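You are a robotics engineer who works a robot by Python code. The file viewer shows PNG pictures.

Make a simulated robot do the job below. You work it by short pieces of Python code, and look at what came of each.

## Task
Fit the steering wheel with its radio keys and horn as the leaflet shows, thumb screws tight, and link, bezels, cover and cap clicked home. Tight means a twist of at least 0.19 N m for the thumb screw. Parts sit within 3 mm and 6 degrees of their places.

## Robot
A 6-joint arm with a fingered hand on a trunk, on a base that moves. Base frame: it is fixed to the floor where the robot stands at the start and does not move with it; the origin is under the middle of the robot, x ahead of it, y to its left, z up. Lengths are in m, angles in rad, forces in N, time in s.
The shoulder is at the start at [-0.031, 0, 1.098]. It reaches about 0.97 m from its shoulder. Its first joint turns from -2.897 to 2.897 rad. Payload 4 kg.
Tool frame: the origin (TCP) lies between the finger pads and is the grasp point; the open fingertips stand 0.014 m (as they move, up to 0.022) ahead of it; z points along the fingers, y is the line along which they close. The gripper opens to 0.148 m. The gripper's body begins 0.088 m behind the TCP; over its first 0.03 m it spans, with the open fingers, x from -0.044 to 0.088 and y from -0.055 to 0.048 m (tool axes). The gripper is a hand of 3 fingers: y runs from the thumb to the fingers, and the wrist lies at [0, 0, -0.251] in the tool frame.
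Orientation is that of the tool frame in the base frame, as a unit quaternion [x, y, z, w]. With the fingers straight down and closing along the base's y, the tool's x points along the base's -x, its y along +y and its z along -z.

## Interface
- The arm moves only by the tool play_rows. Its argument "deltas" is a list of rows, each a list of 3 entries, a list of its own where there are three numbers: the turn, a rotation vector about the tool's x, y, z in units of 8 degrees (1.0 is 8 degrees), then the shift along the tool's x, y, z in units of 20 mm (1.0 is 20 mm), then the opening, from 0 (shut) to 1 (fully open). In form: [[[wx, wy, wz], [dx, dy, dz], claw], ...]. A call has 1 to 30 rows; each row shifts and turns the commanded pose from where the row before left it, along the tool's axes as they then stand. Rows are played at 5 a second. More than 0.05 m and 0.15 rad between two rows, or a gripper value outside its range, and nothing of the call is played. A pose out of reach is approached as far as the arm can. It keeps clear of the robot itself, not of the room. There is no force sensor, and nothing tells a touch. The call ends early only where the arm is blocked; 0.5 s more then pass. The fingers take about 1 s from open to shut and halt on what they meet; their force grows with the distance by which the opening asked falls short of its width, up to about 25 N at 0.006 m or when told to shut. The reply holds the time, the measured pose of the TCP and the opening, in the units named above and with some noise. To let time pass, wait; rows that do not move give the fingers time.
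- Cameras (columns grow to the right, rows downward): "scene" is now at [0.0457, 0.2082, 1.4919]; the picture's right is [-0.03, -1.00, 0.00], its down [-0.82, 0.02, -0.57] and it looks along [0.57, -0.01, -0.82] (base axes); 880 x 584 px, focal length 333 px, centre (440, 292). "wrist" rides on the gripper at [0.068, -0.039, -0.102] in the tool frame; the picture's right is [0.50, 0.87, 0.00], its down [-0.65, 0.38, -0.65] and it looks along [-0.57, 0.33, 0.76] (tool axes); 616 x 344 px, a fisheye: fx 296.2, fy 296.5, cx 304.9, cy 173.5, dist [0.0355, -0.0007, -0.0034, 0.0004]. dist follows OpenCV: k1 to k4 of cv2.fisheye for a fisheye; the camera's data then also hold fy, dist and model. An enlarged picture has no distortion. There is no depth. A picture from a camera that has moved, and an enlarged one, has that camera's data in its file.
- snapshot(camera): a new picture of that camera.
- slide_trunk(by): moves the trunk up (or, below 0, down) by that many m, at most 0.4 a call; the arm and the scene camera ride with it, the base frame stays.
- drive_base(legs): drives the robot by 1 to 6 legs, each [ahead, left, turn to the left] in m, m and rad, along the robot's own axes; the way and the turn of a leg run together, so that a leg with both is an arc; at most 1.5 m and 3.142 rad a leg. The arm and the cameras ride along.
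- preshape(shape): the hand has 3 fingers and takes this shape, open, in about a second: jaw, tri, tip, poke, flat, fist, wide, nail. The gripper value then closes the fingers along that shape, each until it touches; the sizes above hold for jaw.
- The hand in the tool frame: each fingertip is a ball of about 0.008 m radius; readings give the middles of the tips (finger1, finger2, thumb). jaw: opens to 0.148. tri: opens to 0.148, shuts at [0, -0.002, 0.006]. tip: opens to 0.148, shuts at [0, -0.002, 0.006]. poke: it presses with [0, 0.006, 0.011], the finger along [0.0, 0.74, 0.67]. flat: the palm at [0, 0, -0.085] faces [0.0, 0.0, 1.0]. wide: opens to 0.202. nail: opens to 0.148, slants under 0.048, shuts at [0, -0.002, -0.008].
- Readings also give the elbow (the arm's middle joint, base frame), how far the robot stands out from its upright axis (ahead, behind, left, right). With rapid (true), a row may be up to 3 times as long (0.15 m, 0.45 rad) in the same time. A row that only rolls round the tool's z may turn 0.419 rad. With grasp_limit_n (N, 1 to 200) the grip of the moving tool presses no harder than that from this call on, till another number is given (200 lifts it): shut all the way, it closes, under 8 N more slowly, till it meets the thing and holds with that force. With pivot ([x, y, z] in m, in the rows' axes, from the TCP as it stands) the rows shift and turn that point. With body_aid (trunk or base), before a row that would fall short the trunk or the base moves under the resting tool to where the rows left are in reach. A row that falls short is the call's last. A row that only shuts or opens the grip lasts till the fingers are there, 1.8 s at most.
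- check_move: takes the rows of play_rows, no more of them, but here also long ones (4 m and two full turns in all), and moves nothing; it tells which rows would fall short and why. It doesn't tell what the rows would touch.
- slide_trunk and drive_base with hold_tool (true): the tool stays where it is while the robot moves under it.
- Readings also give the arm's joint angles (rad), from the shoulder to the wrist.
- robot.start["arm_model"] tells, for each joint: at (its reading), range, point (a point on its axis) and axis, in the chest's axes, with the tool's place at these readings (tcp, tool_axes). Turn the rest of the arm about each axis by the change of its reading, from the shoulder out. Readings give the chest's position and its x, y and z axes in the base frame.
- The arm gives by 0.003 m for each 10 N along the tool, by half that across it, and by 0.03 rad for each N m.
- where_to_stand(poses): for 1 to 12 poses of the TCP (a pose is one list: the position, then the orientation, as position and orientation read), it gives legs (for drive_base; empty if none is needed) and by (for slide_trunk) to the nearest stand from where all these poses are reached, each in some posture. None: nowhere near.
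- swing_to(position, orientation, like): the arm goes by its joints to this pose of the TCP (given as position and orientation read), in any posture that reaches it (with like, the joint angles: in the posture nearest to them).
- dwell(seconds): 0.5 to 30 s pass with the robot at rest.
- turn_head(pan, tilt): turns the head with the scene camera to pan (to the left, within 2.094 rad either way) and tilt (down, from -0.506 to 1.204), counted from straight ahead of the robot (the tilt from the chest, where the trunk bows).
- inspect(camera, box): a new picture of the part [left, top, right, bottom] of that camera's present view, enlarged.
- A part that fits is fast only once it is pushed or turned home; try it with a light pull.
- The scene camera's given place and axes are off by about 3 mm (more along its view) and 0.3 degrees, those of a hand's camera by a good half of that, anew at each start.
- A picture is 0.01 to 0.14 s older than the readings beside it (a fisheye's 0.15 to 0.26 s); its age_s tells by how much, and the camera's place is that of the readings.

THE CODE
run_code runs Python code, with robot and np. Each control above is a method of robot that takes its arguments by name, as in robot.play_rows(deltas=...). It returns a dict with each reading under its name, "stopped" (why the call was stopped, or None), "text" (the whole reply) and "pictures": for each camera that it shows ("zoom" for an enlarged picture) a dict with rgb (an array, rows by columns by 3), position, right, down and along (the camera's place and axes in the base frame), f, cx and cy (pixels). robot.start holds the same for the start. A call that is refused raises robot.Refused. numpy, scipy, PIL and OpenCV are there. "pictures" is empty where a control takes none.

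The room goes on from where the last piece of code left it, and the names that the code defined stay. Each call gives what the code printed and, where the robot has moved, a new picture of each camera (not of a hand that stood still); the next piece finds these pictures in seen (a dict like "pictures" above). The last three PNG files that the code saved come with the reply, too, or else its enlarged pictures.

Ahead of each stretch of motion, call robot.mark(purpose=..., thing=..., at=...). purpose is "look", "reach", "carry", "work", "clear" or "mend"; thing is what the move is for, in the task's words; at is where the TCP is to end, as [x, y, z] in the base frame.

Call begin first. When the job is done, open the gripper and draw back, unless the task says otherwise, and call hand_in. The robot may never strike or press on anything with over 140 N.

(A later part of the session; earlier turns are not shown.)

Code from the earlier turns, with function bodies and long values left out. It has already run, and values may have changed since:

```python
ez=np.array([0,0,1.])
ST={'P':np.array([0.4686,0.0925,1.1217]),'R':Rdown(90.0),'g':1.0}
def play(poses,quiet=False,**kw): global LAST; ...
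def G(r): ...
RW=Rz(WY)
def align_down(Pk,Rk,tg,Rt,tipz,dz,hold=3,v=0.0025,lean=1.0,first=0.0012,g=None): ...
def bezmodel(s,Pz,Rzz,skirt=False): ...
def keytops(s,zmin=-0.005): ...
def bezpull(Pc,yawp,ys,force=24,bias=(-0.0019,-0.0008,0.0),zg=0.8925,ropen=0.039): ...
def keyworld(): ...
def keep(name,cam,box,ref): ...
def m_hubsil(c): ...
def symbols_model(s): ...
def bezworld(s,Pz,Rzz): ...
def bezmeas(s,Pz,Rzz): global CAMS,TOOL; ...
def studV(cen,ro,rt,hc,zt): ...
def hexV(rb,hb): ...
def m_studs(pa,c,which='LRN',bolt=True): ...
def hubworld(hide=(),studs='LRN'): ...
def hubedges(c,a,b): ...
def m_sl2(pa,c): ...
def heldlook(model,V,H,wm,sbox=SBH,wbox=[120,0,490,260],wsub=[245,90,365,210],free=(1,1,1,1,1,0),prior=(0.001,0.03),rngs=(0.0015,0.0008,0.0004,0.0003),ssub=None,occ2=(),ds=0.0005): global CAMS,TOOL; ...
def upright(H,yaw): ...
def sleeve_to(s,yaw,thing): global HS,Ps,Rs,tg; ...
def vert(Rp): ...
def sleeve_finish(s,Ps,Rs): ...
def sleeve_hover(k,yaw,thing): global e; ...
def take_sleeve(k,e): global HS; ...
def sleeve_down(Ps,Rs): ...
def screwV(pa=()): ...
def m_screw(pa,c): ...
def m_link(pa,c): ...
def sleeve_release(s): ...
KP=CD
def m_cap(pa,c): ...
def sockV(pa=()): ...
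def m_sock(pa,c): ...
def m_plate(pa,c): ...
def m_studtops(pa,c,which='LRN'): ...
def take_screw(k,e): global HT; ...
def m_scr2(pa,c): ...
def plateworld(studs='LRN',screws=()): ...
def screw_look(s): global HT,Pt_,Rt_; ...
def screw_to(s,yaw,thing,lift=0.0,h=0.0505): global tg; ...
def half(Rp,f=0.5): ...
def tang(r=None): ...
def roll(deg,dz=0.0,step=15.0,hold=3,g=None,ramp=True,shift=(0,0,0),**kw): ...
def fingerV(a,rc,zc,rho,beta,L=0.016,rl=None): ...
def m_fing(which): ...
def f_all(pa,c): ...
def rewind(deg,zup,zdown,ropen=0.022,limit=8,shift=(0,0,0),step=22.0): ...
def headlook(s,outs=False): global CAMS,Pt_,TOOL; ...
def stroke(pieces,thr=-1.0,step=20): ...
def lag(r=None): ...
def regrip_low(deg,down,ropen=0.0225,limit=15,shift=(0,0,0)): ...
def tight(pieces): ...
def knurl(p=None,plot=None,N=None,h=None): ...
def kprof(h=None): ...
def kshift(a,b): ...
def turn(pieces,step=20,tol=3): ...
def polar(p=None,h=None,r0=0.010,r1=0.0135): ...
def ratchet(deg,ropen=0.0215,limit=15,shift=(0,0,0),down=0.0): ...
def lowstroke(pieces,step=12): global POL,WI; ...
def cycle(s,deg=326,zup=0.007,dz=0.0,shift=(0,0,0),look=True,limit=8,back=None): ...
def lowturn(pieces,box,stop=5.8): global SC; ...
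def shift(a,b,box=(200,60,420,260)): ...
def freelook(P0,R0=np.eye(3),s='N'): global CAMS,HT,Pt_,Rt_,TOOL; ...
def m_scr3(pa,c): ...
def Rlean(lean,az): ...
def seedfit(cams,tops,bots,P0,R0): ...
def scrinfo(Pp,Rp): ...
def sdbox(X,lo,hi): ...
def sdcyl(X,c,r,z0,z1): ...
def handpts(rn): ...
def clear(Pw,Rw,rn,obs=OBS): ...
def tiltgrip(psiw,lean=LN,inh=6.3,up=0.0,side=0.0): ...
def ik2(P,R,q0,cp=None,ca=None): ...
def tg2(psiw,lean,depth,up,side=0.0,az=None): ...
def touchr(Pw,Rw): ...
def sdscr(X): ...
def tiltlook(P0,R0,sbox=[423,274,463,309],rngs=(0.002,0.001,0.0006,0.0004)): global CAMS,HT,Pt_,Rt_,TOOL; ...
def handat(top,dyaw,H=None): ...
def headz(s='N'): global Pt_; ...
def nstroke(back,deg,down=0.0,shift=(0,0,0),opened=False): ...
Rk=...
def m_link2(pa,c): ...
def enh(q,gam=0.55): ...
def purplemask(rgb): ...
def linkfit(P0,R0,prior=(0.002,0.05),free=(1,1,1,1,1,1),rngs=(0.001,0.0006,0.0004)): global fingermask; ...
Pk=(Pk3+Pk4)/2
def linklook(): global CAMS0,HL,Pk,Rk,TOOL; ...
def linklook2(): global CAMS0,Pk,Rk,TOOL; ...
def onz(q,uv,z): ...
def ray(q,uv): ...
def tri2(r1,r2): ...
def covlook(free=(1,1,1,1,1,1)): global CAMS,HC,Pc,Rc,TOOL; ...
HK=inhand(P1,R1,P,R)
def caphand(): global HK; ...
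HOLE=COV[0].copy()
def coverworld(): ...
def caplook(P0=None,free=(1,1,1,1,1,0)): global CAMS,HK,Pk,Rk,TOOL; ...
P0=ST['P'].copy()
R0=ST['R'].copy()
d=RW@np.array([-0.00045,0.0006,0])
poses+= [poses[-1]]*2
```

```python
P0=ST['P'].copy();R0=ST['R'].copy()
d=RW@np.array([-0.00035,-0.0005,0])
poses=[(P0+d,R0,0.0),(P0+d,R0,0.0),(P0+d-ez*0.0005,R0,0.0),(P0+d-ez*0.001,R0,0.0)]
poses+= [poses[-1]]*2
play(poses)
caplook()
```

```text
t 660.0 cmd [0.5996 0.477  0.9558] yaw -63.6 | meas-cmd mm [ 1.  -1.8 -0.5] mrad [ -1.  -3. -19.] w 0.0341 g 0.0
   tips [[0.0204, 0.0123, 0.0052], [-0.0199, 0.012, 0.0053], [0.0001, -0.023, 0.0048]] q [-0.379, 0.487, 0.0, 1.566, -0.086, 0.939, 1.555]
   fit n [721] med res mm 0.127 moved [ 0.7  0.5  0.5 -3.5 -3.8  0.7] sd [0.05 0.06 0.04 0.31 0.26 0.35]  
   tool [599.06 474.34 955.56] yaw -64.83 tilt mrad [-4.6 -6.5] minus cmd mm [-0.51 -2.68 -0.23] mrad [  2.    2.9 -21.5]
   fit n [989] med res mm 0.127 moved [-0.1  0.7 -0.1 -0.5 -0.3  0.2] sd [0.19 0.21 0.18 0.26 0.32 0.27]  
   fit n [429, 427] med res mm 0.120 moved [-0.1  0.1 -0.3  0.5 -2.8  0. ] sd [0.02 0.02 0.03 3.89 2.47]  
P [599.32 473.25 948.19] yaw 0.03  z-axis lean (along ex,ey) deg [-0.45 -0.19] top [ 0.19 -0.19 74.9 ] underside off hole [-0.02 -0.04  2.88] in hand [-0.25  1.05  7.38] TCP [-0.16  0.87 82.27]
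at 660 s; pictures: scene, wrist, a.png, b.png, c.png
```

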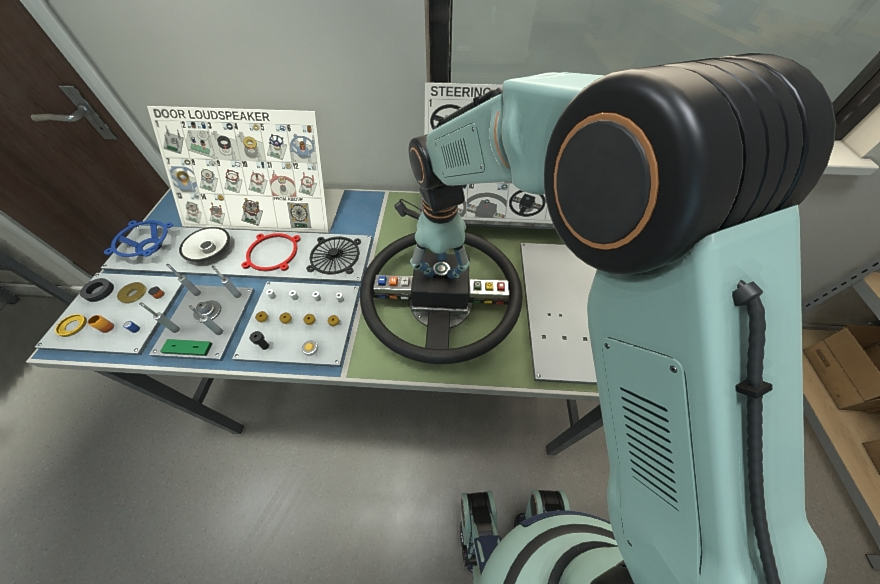

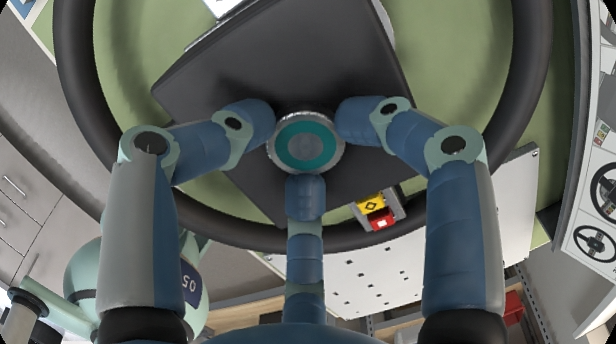

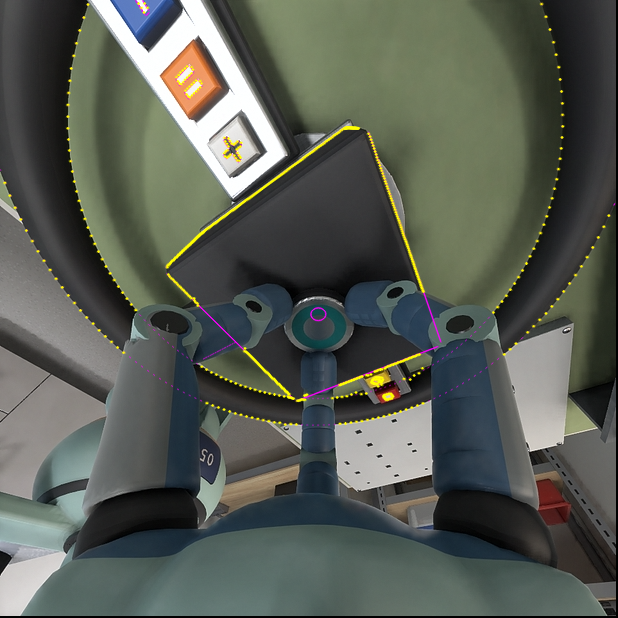

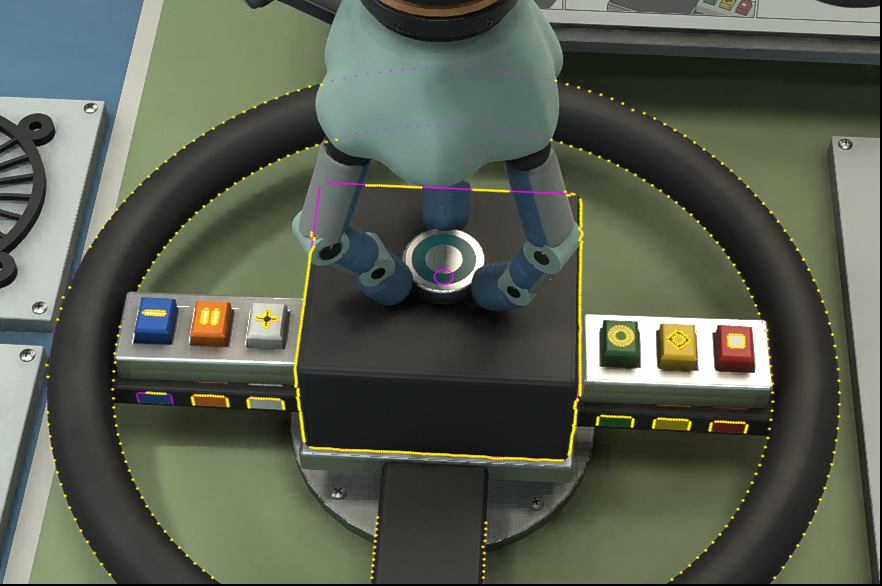

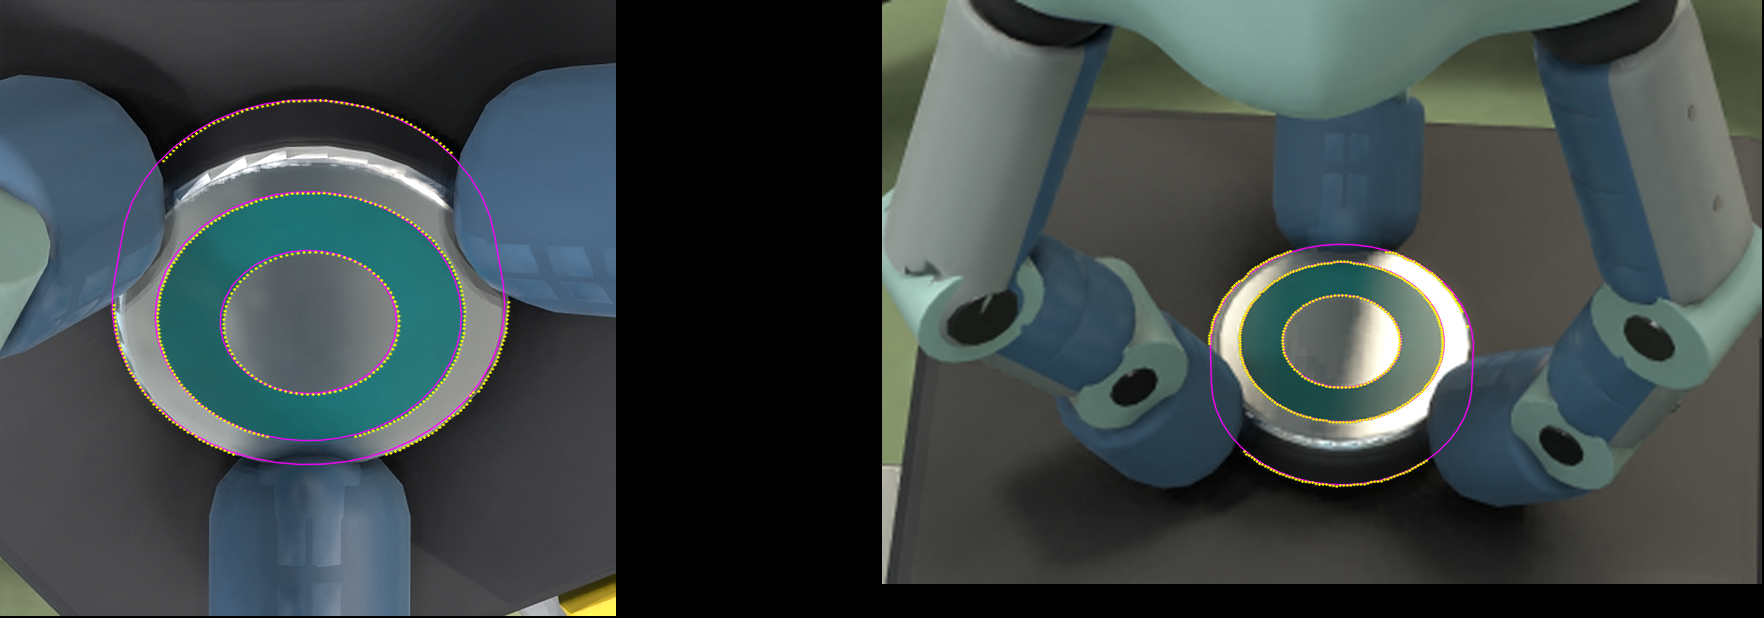

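```python
P0=ST['P'].copy();R0=ST['R'].copy()
poses=[(P0-ez*z,R0,0.0) for z in (0.001,0.002,0.003,0.0038)]
poses+= [poses[-1]]*2
play(poses)
caplook()
```

```text
t 661.5 cmd [0.5996 0.477  0.952 ] yaw -63.6 | meas-cmd mm [ 0.7 -1.8 -0.1] mrad [ -1.  -3. -19.] w 0.0329 g 0.0
   tips [[0.0204, 0.0123, 0.0052], [-0.0209, 0.0115, 0.0047], [0.0, -0.0236, 0.006]] q [-0.377, 0.49, 0.0, 1.567, -0.084, 0.932, 1.555]
   fit n [712] med res mm 0.121 moved [ 0.1 -0.  -0.9 -2.5 -3.9  0.9] sd [0.05 0.06 0.04 0.31 0.27 0.35]  
   tool [599.13 474.35 952.89] yaw -64.84 tilt mrad [-3.6 -6.6] minus cmd mm [-0.44 -2.68  0.9 ] mrad [  3.1   2.7 -21.7]
   fit n [982] med res mm 0.124 moved [-0.1  0.7 -0.1 -0.4 -0.3  0.1] sd [0.19 0.21 0.18 0.26 0.32 0.27]  
   fit n [430, 405] med res mm 0.121 moved [ -0.1  -0.    0.3 -25.2  -3.8   0. ] sd [0.02 0.02 0.03 3.52 2.96]  
P [599.27 473.23 945.86] yaw 0.04  z-axis lean (along ex,ey) deg [-0.79  1.17] top [ 0.14 -0.22 72.57] underside off hole [-0.01 -0.29  0.56] in hand [-0.37  1.03  7.03] TCP [-0.1   0.88 79.59]
at 662 s; pictures: scene, wrist, a.png, b.png, c.png
```

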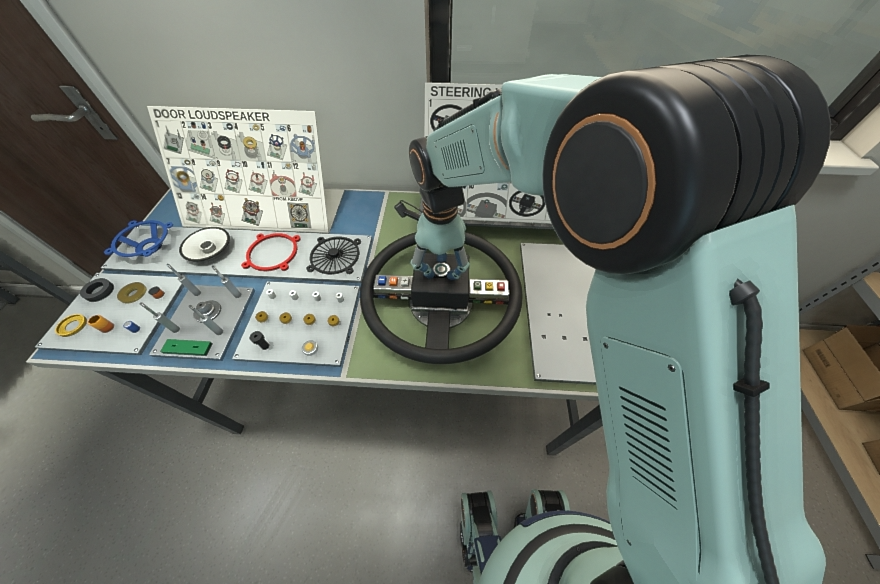

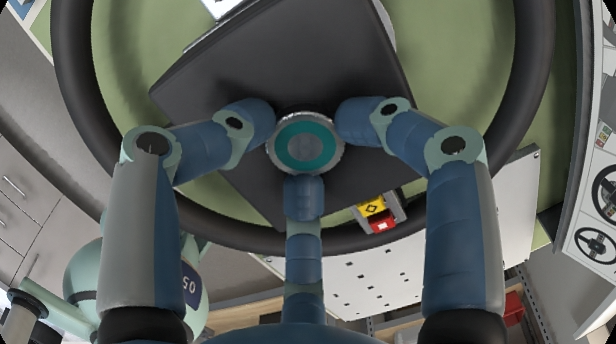

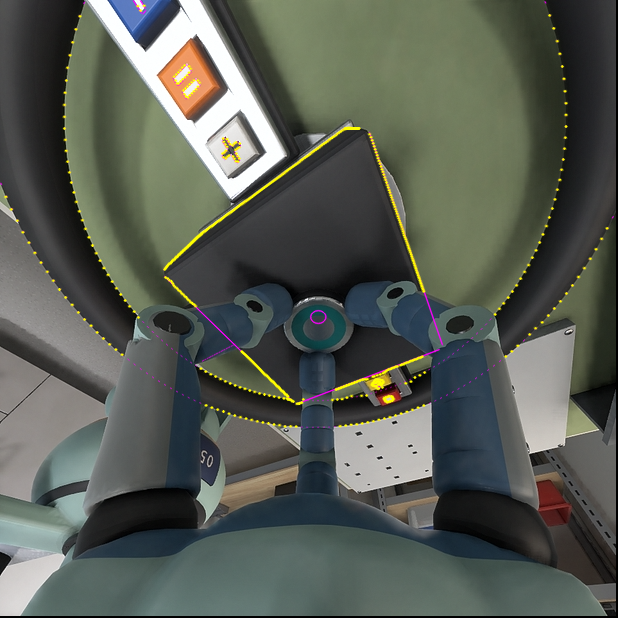

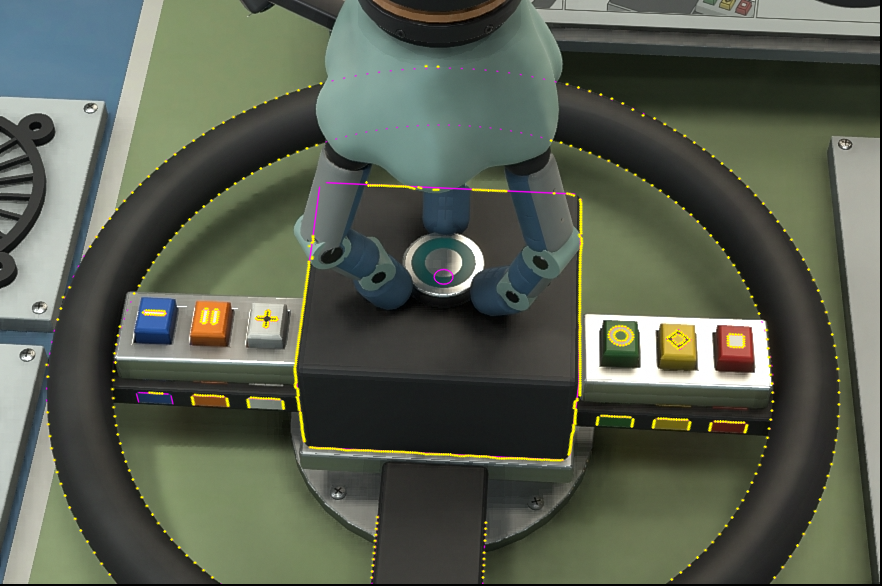

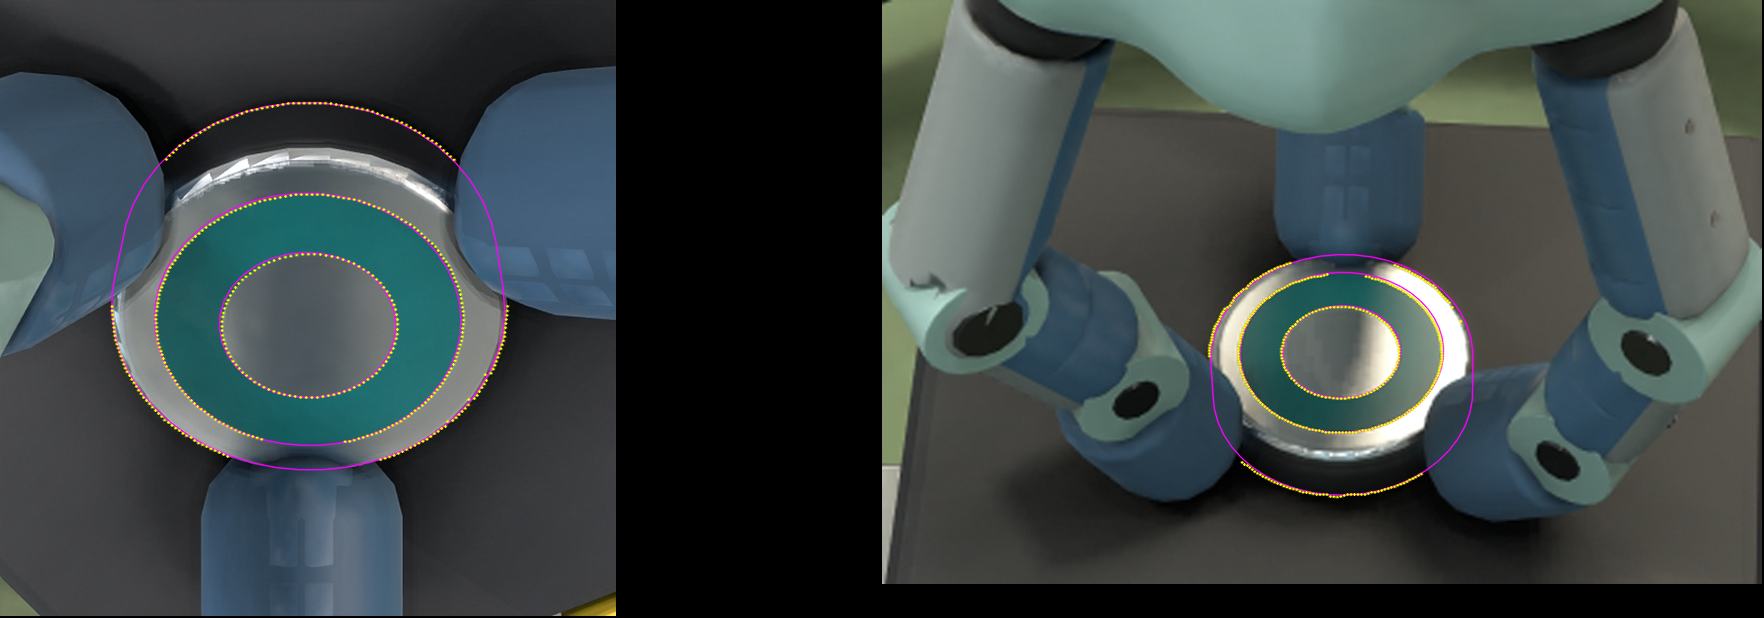

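```python
P0=ST['P'].copy();R0=ST['R'].copy()
CAP0=(Pk.copy(),Rk.copy())
robot.mark(purpose='work',thing='cap',at=list(map(float,P0+ez*0.004)))
go=G(0.030)
poses=[(P0+ez*0.001,R0,go)]*2+[(P0+ez*0.004,R0,go),(P0+ez*0.009,R0,go),(P0+ez*0.0135,R0,go),(P0+ez*0.0135,R0,G(0.024)),(P0+ez*0.0135,R0,G(0.013))]
poses+=[poses[-1]]*3
play(poses)
caplook(P0=(HOLE+ez*0.0103,RW@np.eye(3)))
```

```text
t 665.3 cmd [0.5996 0.477  0.9655] yaw -63.6 | meas-cmd mm [ 1.4 -1.4 -1.7] mrad [ -1.  -3. -19.] w 0.0112 g 0.068
   tips [[0.0106, 0.0063, 0.0046], [-0.0093, 0.0059, 0.0055], [0.0, -0.0115, 0.0057]] q [-0.379, 0.476, 0.0, 1.555, -0.084, 0.96, 1.553]
   fit n [752] med res mm 0.131 moved [-0.2  1.  -0.3 -4.3 -4.9  0.1] sd [0.05 0.07 0.05 0.32 0.26 0.33]  
   tool [599.91 474.18 964.85] yaw -64.79 tilt mrad [-4.8 -6.3] minus cmd mm [ 0.34 -2.85 -0.64] mrad [  1.8   3.  -20.8]
   fit n [1013] med res mm 0.119 moved [-0.1  0.7 -0.1 -0.5 -0.3  0.2] sd [0.19 0.21 0.18 0.26 0.32 0.27]  
   fit n [96, 135] med res mm 0.053 moved [ -0.1  -0.1  -0.   12.3 -19.7   0. ] sd [ 0.03  0.05  0.07 12.46  8.31]  
P [599.31 473.19 945.83] yaw -4.91  z-axis lean (along ex,ey) deg [-1.07 -0.8 ] top [ 0.18 -0.26 72.54] underside off hole [ 0.08 -0.    0.53] in hand [-1.03  0.51 19.02] TCP [ 0.69  0.78 91.56]
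at 665 s; pictures: scene, wrist, a.png, b.png, c.png
```

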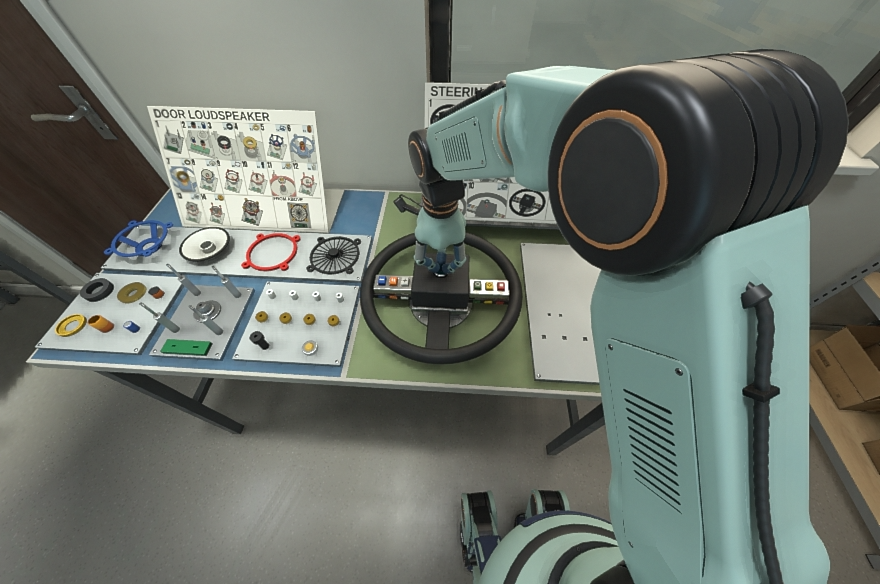

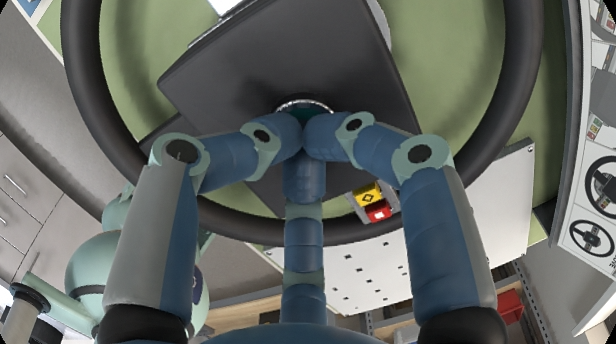

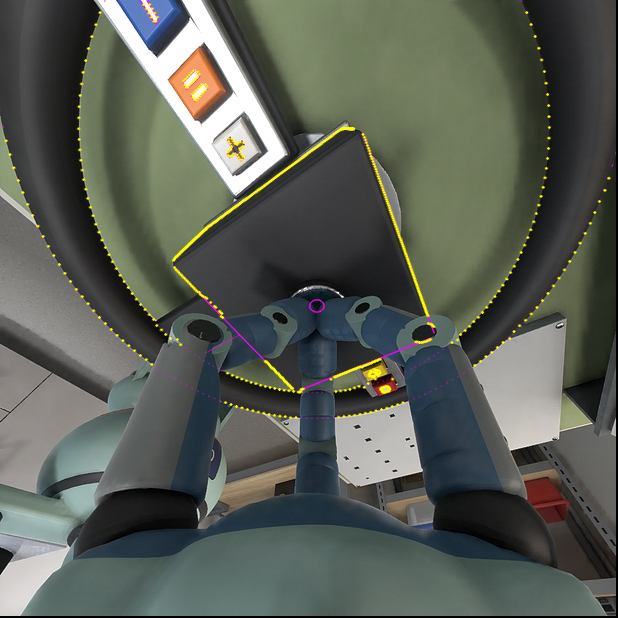

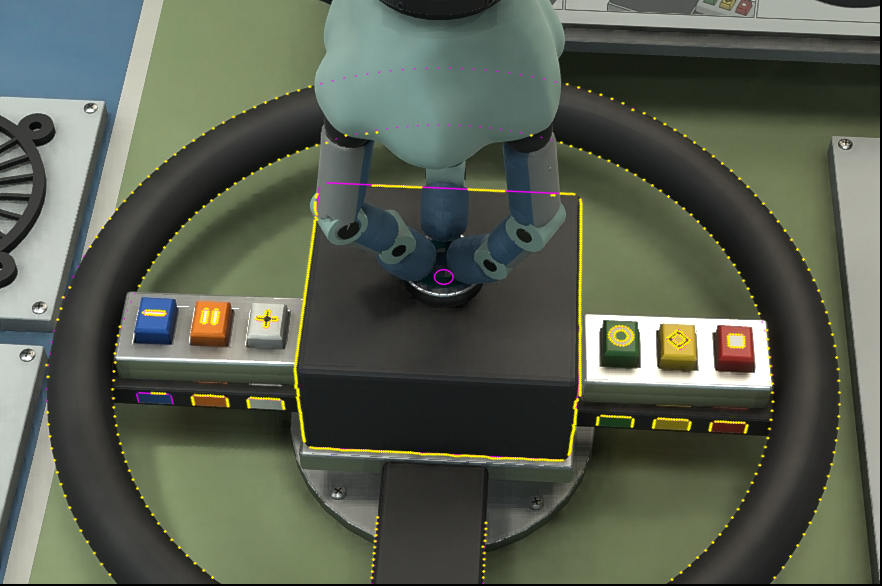

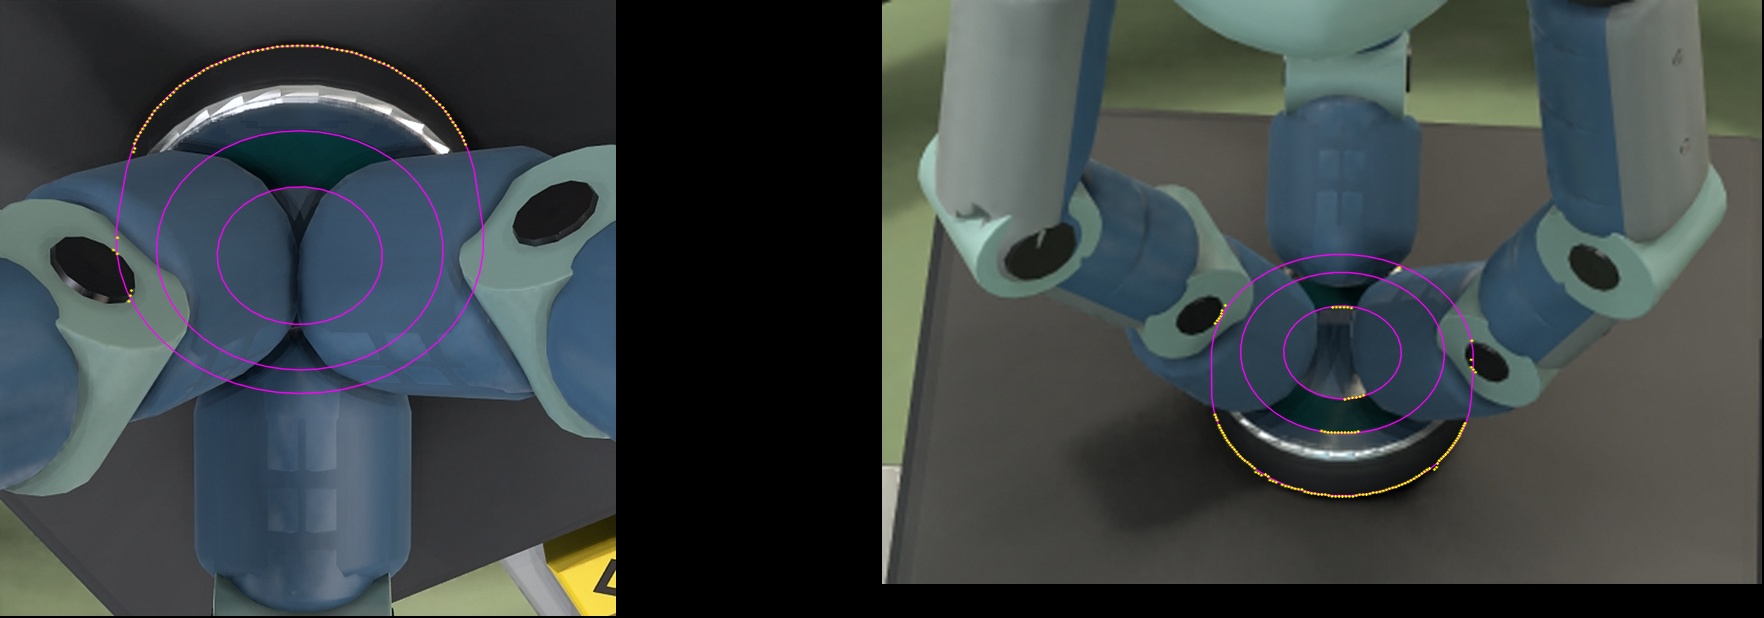

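```python
P1=ST['P'].copy();R0=ST['R'].copy();g=ST['g']
robot.mark(purpose='work',thing='cap',at=list(map(float,P1-ez*0.009)))
d=RW@np.array([-0.0003,-0.0003,0])
poses=[(P1+d-ez*z,R0,g) for z in (0.0015,0.003,0.0045,0.006,0.0075,0.009)]
poses+=[poses[-1]]*3
play(poses)
caplook(P0=(HOLE+ez*0.0098,RW@np.eye(3)),free=(1,1,1,0,0,0))
```

```text
t 667.6 cmd [0.5992 0.4768 0.9565] yaw -63.6 | meas-cmd mm [-0.3 -0.8  5.6] mrad [  3.  -2. -23.] w 0.0104 g 0.068
   tips [[0.0106, 0.0065, 0.006], [-0.011, 0.006, 0.0063], [0.0, -0.0122, 0.0058]] q [-0.377, 0.478, 0.0, 1.56, -0.08, 0.953, 1.552]
   fit n [753] med res mm 0.117 moved [-1.  -1.  -0.3 -3.7 -4.4  0.8] sd [0.05 0.06 0.05 0.3  0.25 0.32]  
   tool [598.77 474.24 962.8 ] yaw -64.84 tilt mrad [-0.9 -7.3] minus cmd mm [-0.47 -2.51  6.31] mrad [  5.8   2.1 -21.6]
   fit n [1009] med res mm 0.120 moved [-0.1  0.8 -0.1 -0.6 -0.3  0.3] sd [0.19 0.21 0.18 0.26 0.32 0.27]  
   fit n [117, 155] med res mm 0.081 moved [-0.2 -0.2  0.3  0.   0.   0. ] sd [0.04 0.04 0.06]  
P [599.26 473.11 945.71] yaw -4.90  z-axis lean (along ex,ey) deg [0. 0.] top [ 0.14 -0.34 72.41] underside off hole [-0.15 -0.22  0.4 ] in hand [-0.15  1.17 17.1 ] TCP [-0.45  0.75 89.51]
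at 668 s; pictures: scene, wrist, a.png, b.png, c.png
```

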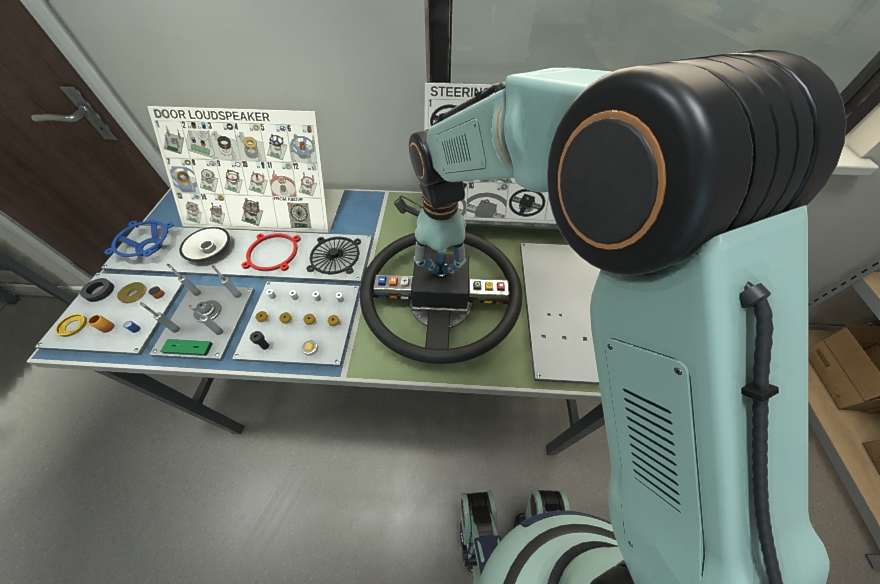

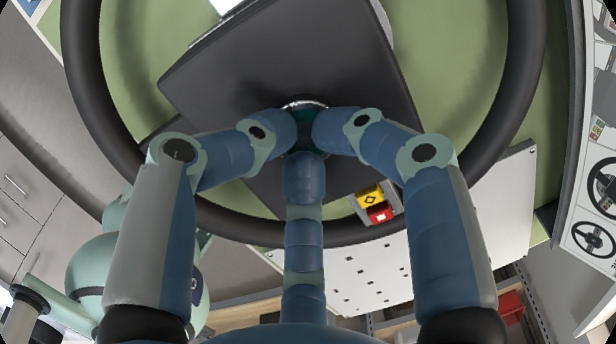

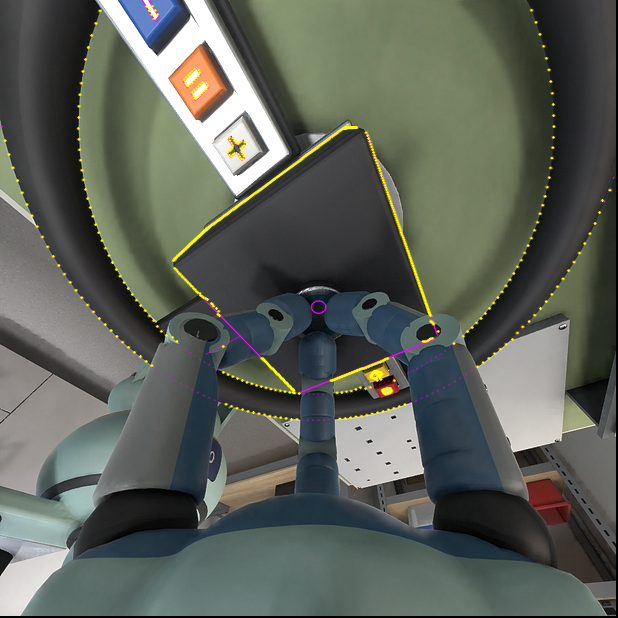

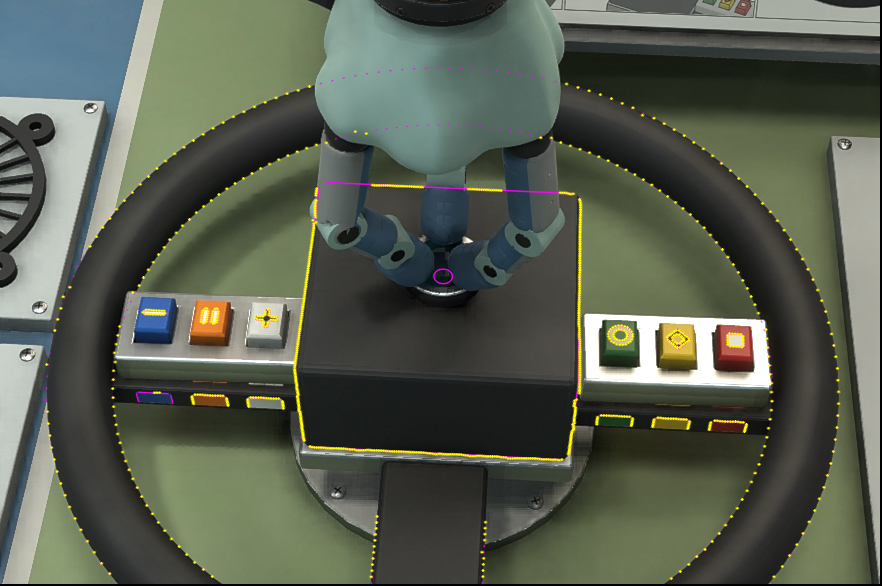

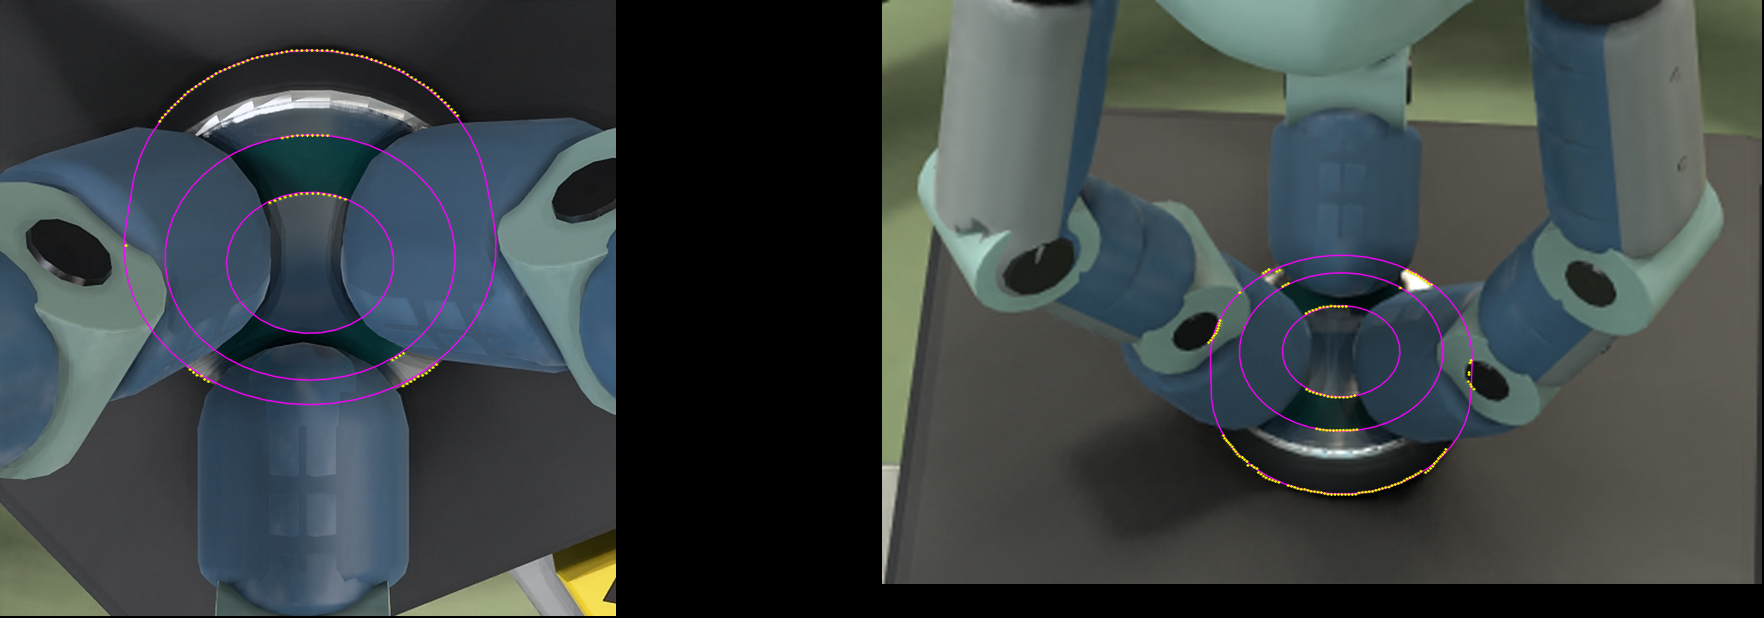

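```python
R0=ST['R'].copy();g=ST['g']
P2=P1+d
Pg=P2-ez*0.0115
robot.mark(purpose='work',thing='cap',at=list(map(float,Pg)))
go=G(0.030)
poses=[(P2-ez*0.005,R0,g),(P2-ez*0.0015,R0,g),(P2+ez*0.0005,R0,g),(P2+ez*0.0005,R0,G(0.022)),(P2+ez*0.0005,R0,go),(P2-ez*0.001,R0,go),(P2-ez*0.006,R0,go),(P2-ez*0.010,R0,go),(Pg,R0,go)]
poses+=[poses[-1]]*2
play(poses)
caplook(P0=(HOLE+ez*0.0101,RW@np.eye(3)))
```

```text
t 670.5 cmd [0.5992 0.4768 0.954 ] yaw -63.6 | meas-cmd mm [ 0.6 -3.1  0.2] mrad [  1.  -2. -21.] w 0.0447 g 0.297
   tips [[0.0251, 0.015, 0.0054], [-0.026, 0.014, 0.0056], [0.001, -0.03, 0.0063]] q [-0.377, 0.489, 0.0, 1.567, -0.086, 0.935, 1.555]
   fit n [727] med res mm 0.106 moved [ 0.3  0.   0.3 -1.9 -3.   0.1] sd [0.06 0.06 0.05 0.33 0.27 0.3 ]  
   tool [598.86 474.2  954.33] yaw -64.79 tilt mrad [-5.6 -7.6] minus cmd mm [-0.39 -2.55  0.34] mrad [  1.1   1.8 -20.7]
   fit n [975] med res mm 0.130 moved [-0.1  0.7 -0.1 -0.6 -0.3  0.2] sd [0.19 0.21 0.18 0.26 0.32 0.28]  
   fit n [541, 532] med res mm 0.081 moved [-0.3  0.   0.3 -4.6 -0.2  0. ] sd [0.02 0.02 0.02 2.74 2.2 ]  
P [599.14 473.33 946.01] yaw -4.90  z-axis lean (along ex,ey) deg [-0.04  0.26] top [-0.   -0.13 72.72] underside off hole [-0.28 -0.05  0.71] in hand [-0.15  0.84  8.32] TCP [-0.36  0.71 81.04]
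at 671 s; pictures: scene, wrist, a.png, b.png, c.png
```

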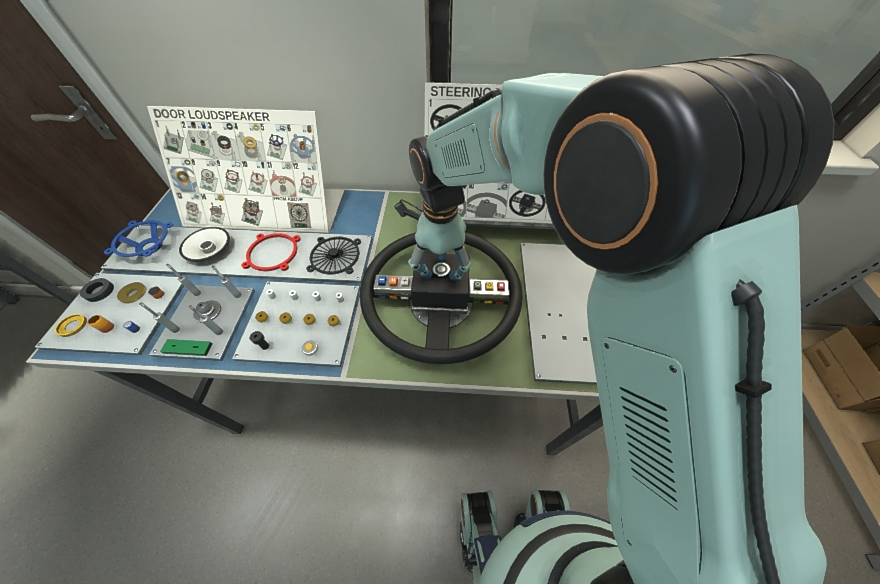

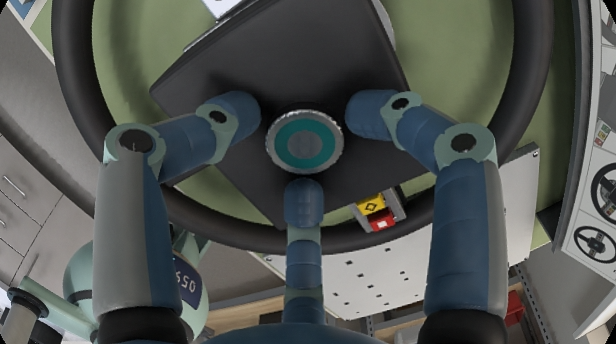

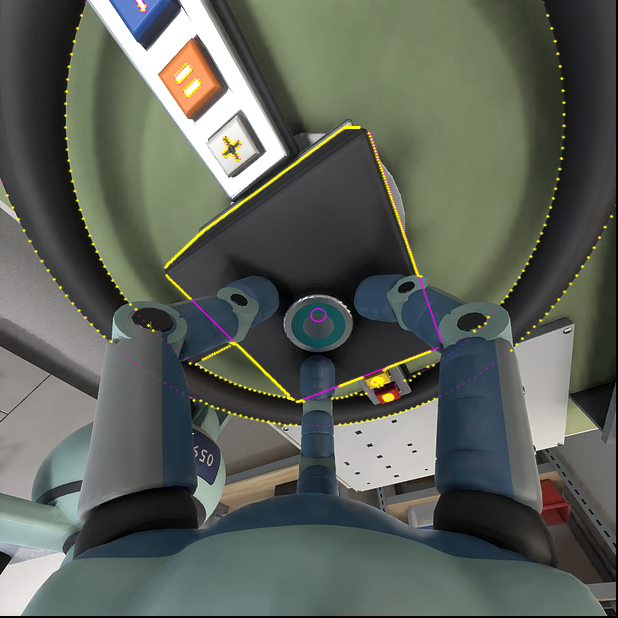

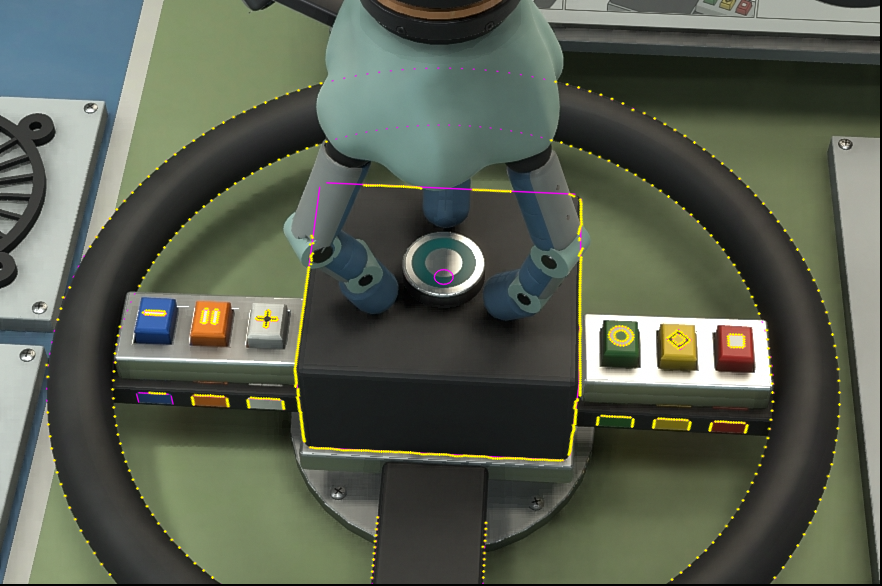

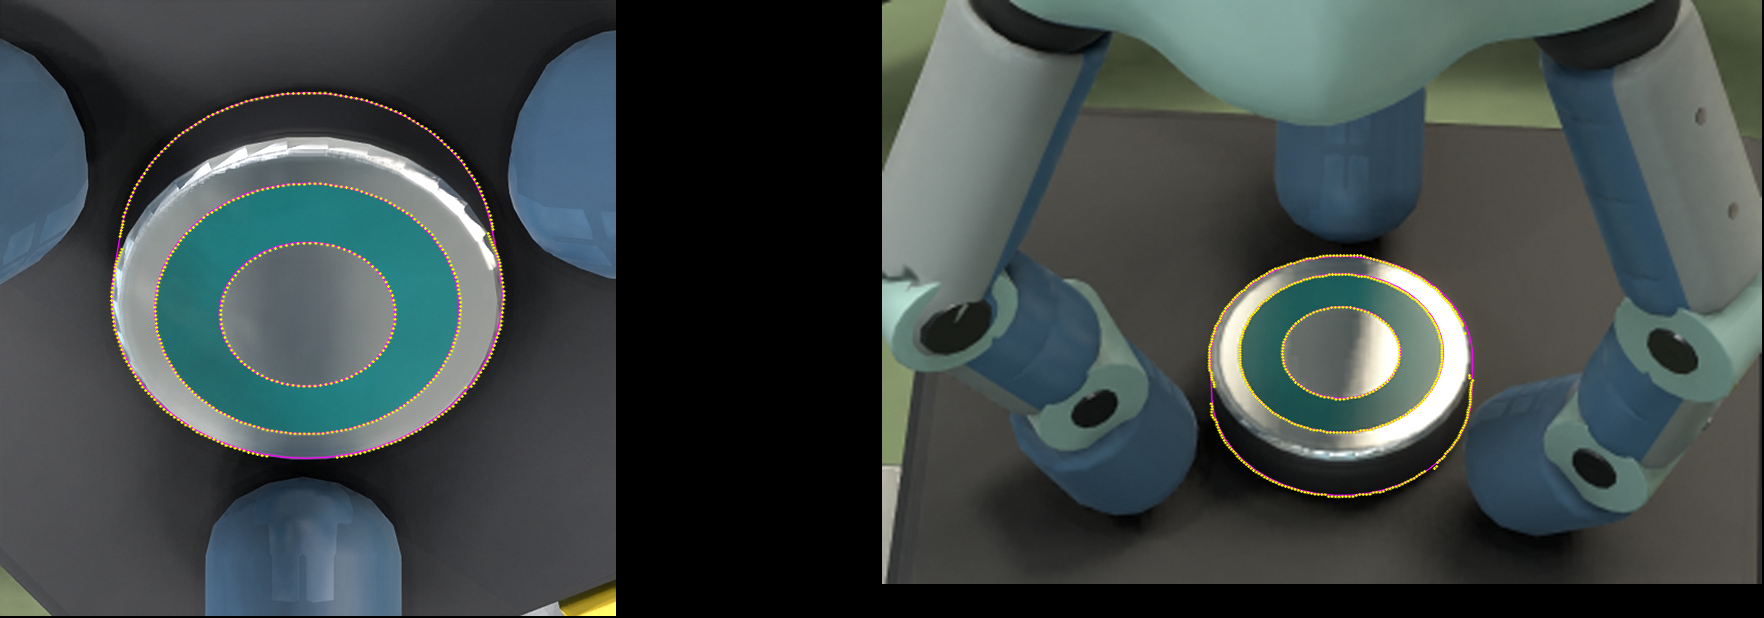

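```python
P3=ST['P'].copy()-ez*0.0013+RW@np.array([0.0002,0,0]);R0=ST['R'].copy()
robot.mark(purpose='work',thing='cap',at=list(map(float,P3+ez*0.0022)))
gl=G(0.024)
play([(P3,R0,G(0.0275)),(P3,R0,gl),(P3,R0,gl),(P3,R0,gl)],grasp_limit_n=4)
caplook(P0=(HOLE+ez*0.0104,RW@np.eye(3)),free=(1,1,1,0,0,0))
play([(P3+ez*0.0011,R0,gl),(P3+ez*0.0022,R0,gl)]+[(P3+ez*0.0022,R0,gl)]*2)
caplook(P0=(HOLE+ez*0.0112,RW@np.eye(3)))
```

```text
t 671.8 cmd [0.5994 0.4767 0.9527] yaw -63.6 | meas-cmd mm [ 1.4 -2.5 -2.1] mrad [  1.  -2. -21.] w 0.0356 g 0.216
   tips [[0.021, 0.0121, 0.005], [-0.0215, 0.0113, 0.0053], [-0.0003, -0.0239, 0.0046]] q [-0.377, 0.49, 0.0, 1.569, -0.084, 0.932, 1.555]
   fit n [712] med res mm 0.114 moved [-0.9  1.2 -0.3 -4.1 -4.6 -0.7] sd [0.05 0.06 0.04 0.3  0.26 0.34]  
   tool [599.12 474.11 952.49] yaw -64.84 tilt mrad [-4.1 -6.3] minus cmd mm [-0.33 -2.63 -0.2 ] mrad [  2.5   3.1 -21.6]
   fit n [977] med res mm 0.126 moved [-0.1  0.7 -0.1 -0.5 -0.3  0.2] sd [0.19 0.21 0.18 0.26 0.32 0.27]  
   fit n [439, 430] med res mm 0.118 moved [-0.2 -0.  -0.1  0.   0.   0. ] sd [0.02 0.02 0.03]  
P [599.18 473.3  945.89] yaw -4.90  z-axis lean (along ex,ey) deg [0. 0.] top [ 0.05 -0.15 72.6 ] underside off hole [-0.24 -0.03  0.58] in hand [-0.31  0.71  6.6 ] TCP [-0.09  0.64 79.2 ]
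t 672.7 cmd [0.5994 0.4767 0.9549] yaw -63.6 | meas-cmd mm [ 1.9 -2.7 -1.2] mrad [  1.  -2. -21.] w 0.0352 g 0.216
   tips [[0.021, 0.0121, 0.005], [-0.0215, 0.0113, 0.0053], [-0.0003, -0.0239, 0.0046]] q [-0.377, 0.489, 0.0, 1.567, -0.086, 0.935, 1.555]
   fit n [715] med res mm 0.115 moved [-0.6 -0.4 -0.1 -3.8 -4.2 -0. ] sd [0.05 0.06 0.04 0.31 0.26 0.34]  
   tool [599.33 474.07 953.52] yaw -64.81 tilt mrad [-4.9 -5.8] minus cmd mm [-0.11 -2.67 -1.37] mrad [  1.7   3.5 -21.2]
   fit n [983] med res mm 0.127 moved [-0.1  0.7 -0.1 -0.5 -0.2  0.1] sd [0.19 0.21 0.18 0.26 0.32 0.27]  
   fit n [436, 414] med res mm 0.126 moved [ -0.2  -0.1  -0.9 -13.6  -4.4   0. ] sd [0.02 0.02 0.03 3.62 2.89]  
P [599.23 473.23 945.91] yaw -4.90  z-axis lean (along ex,ey) deg [-0.32  0.76] top [ 0.1  -0.22 72.62] underside off hole [-0.14 -0.23  0.6 ] in hand [-0.47  0.66  7.61] TCP [ 0.13  0.62 80.23]
at 673 s; pictures: scene, wrist, a.png, b.png, c.png
```

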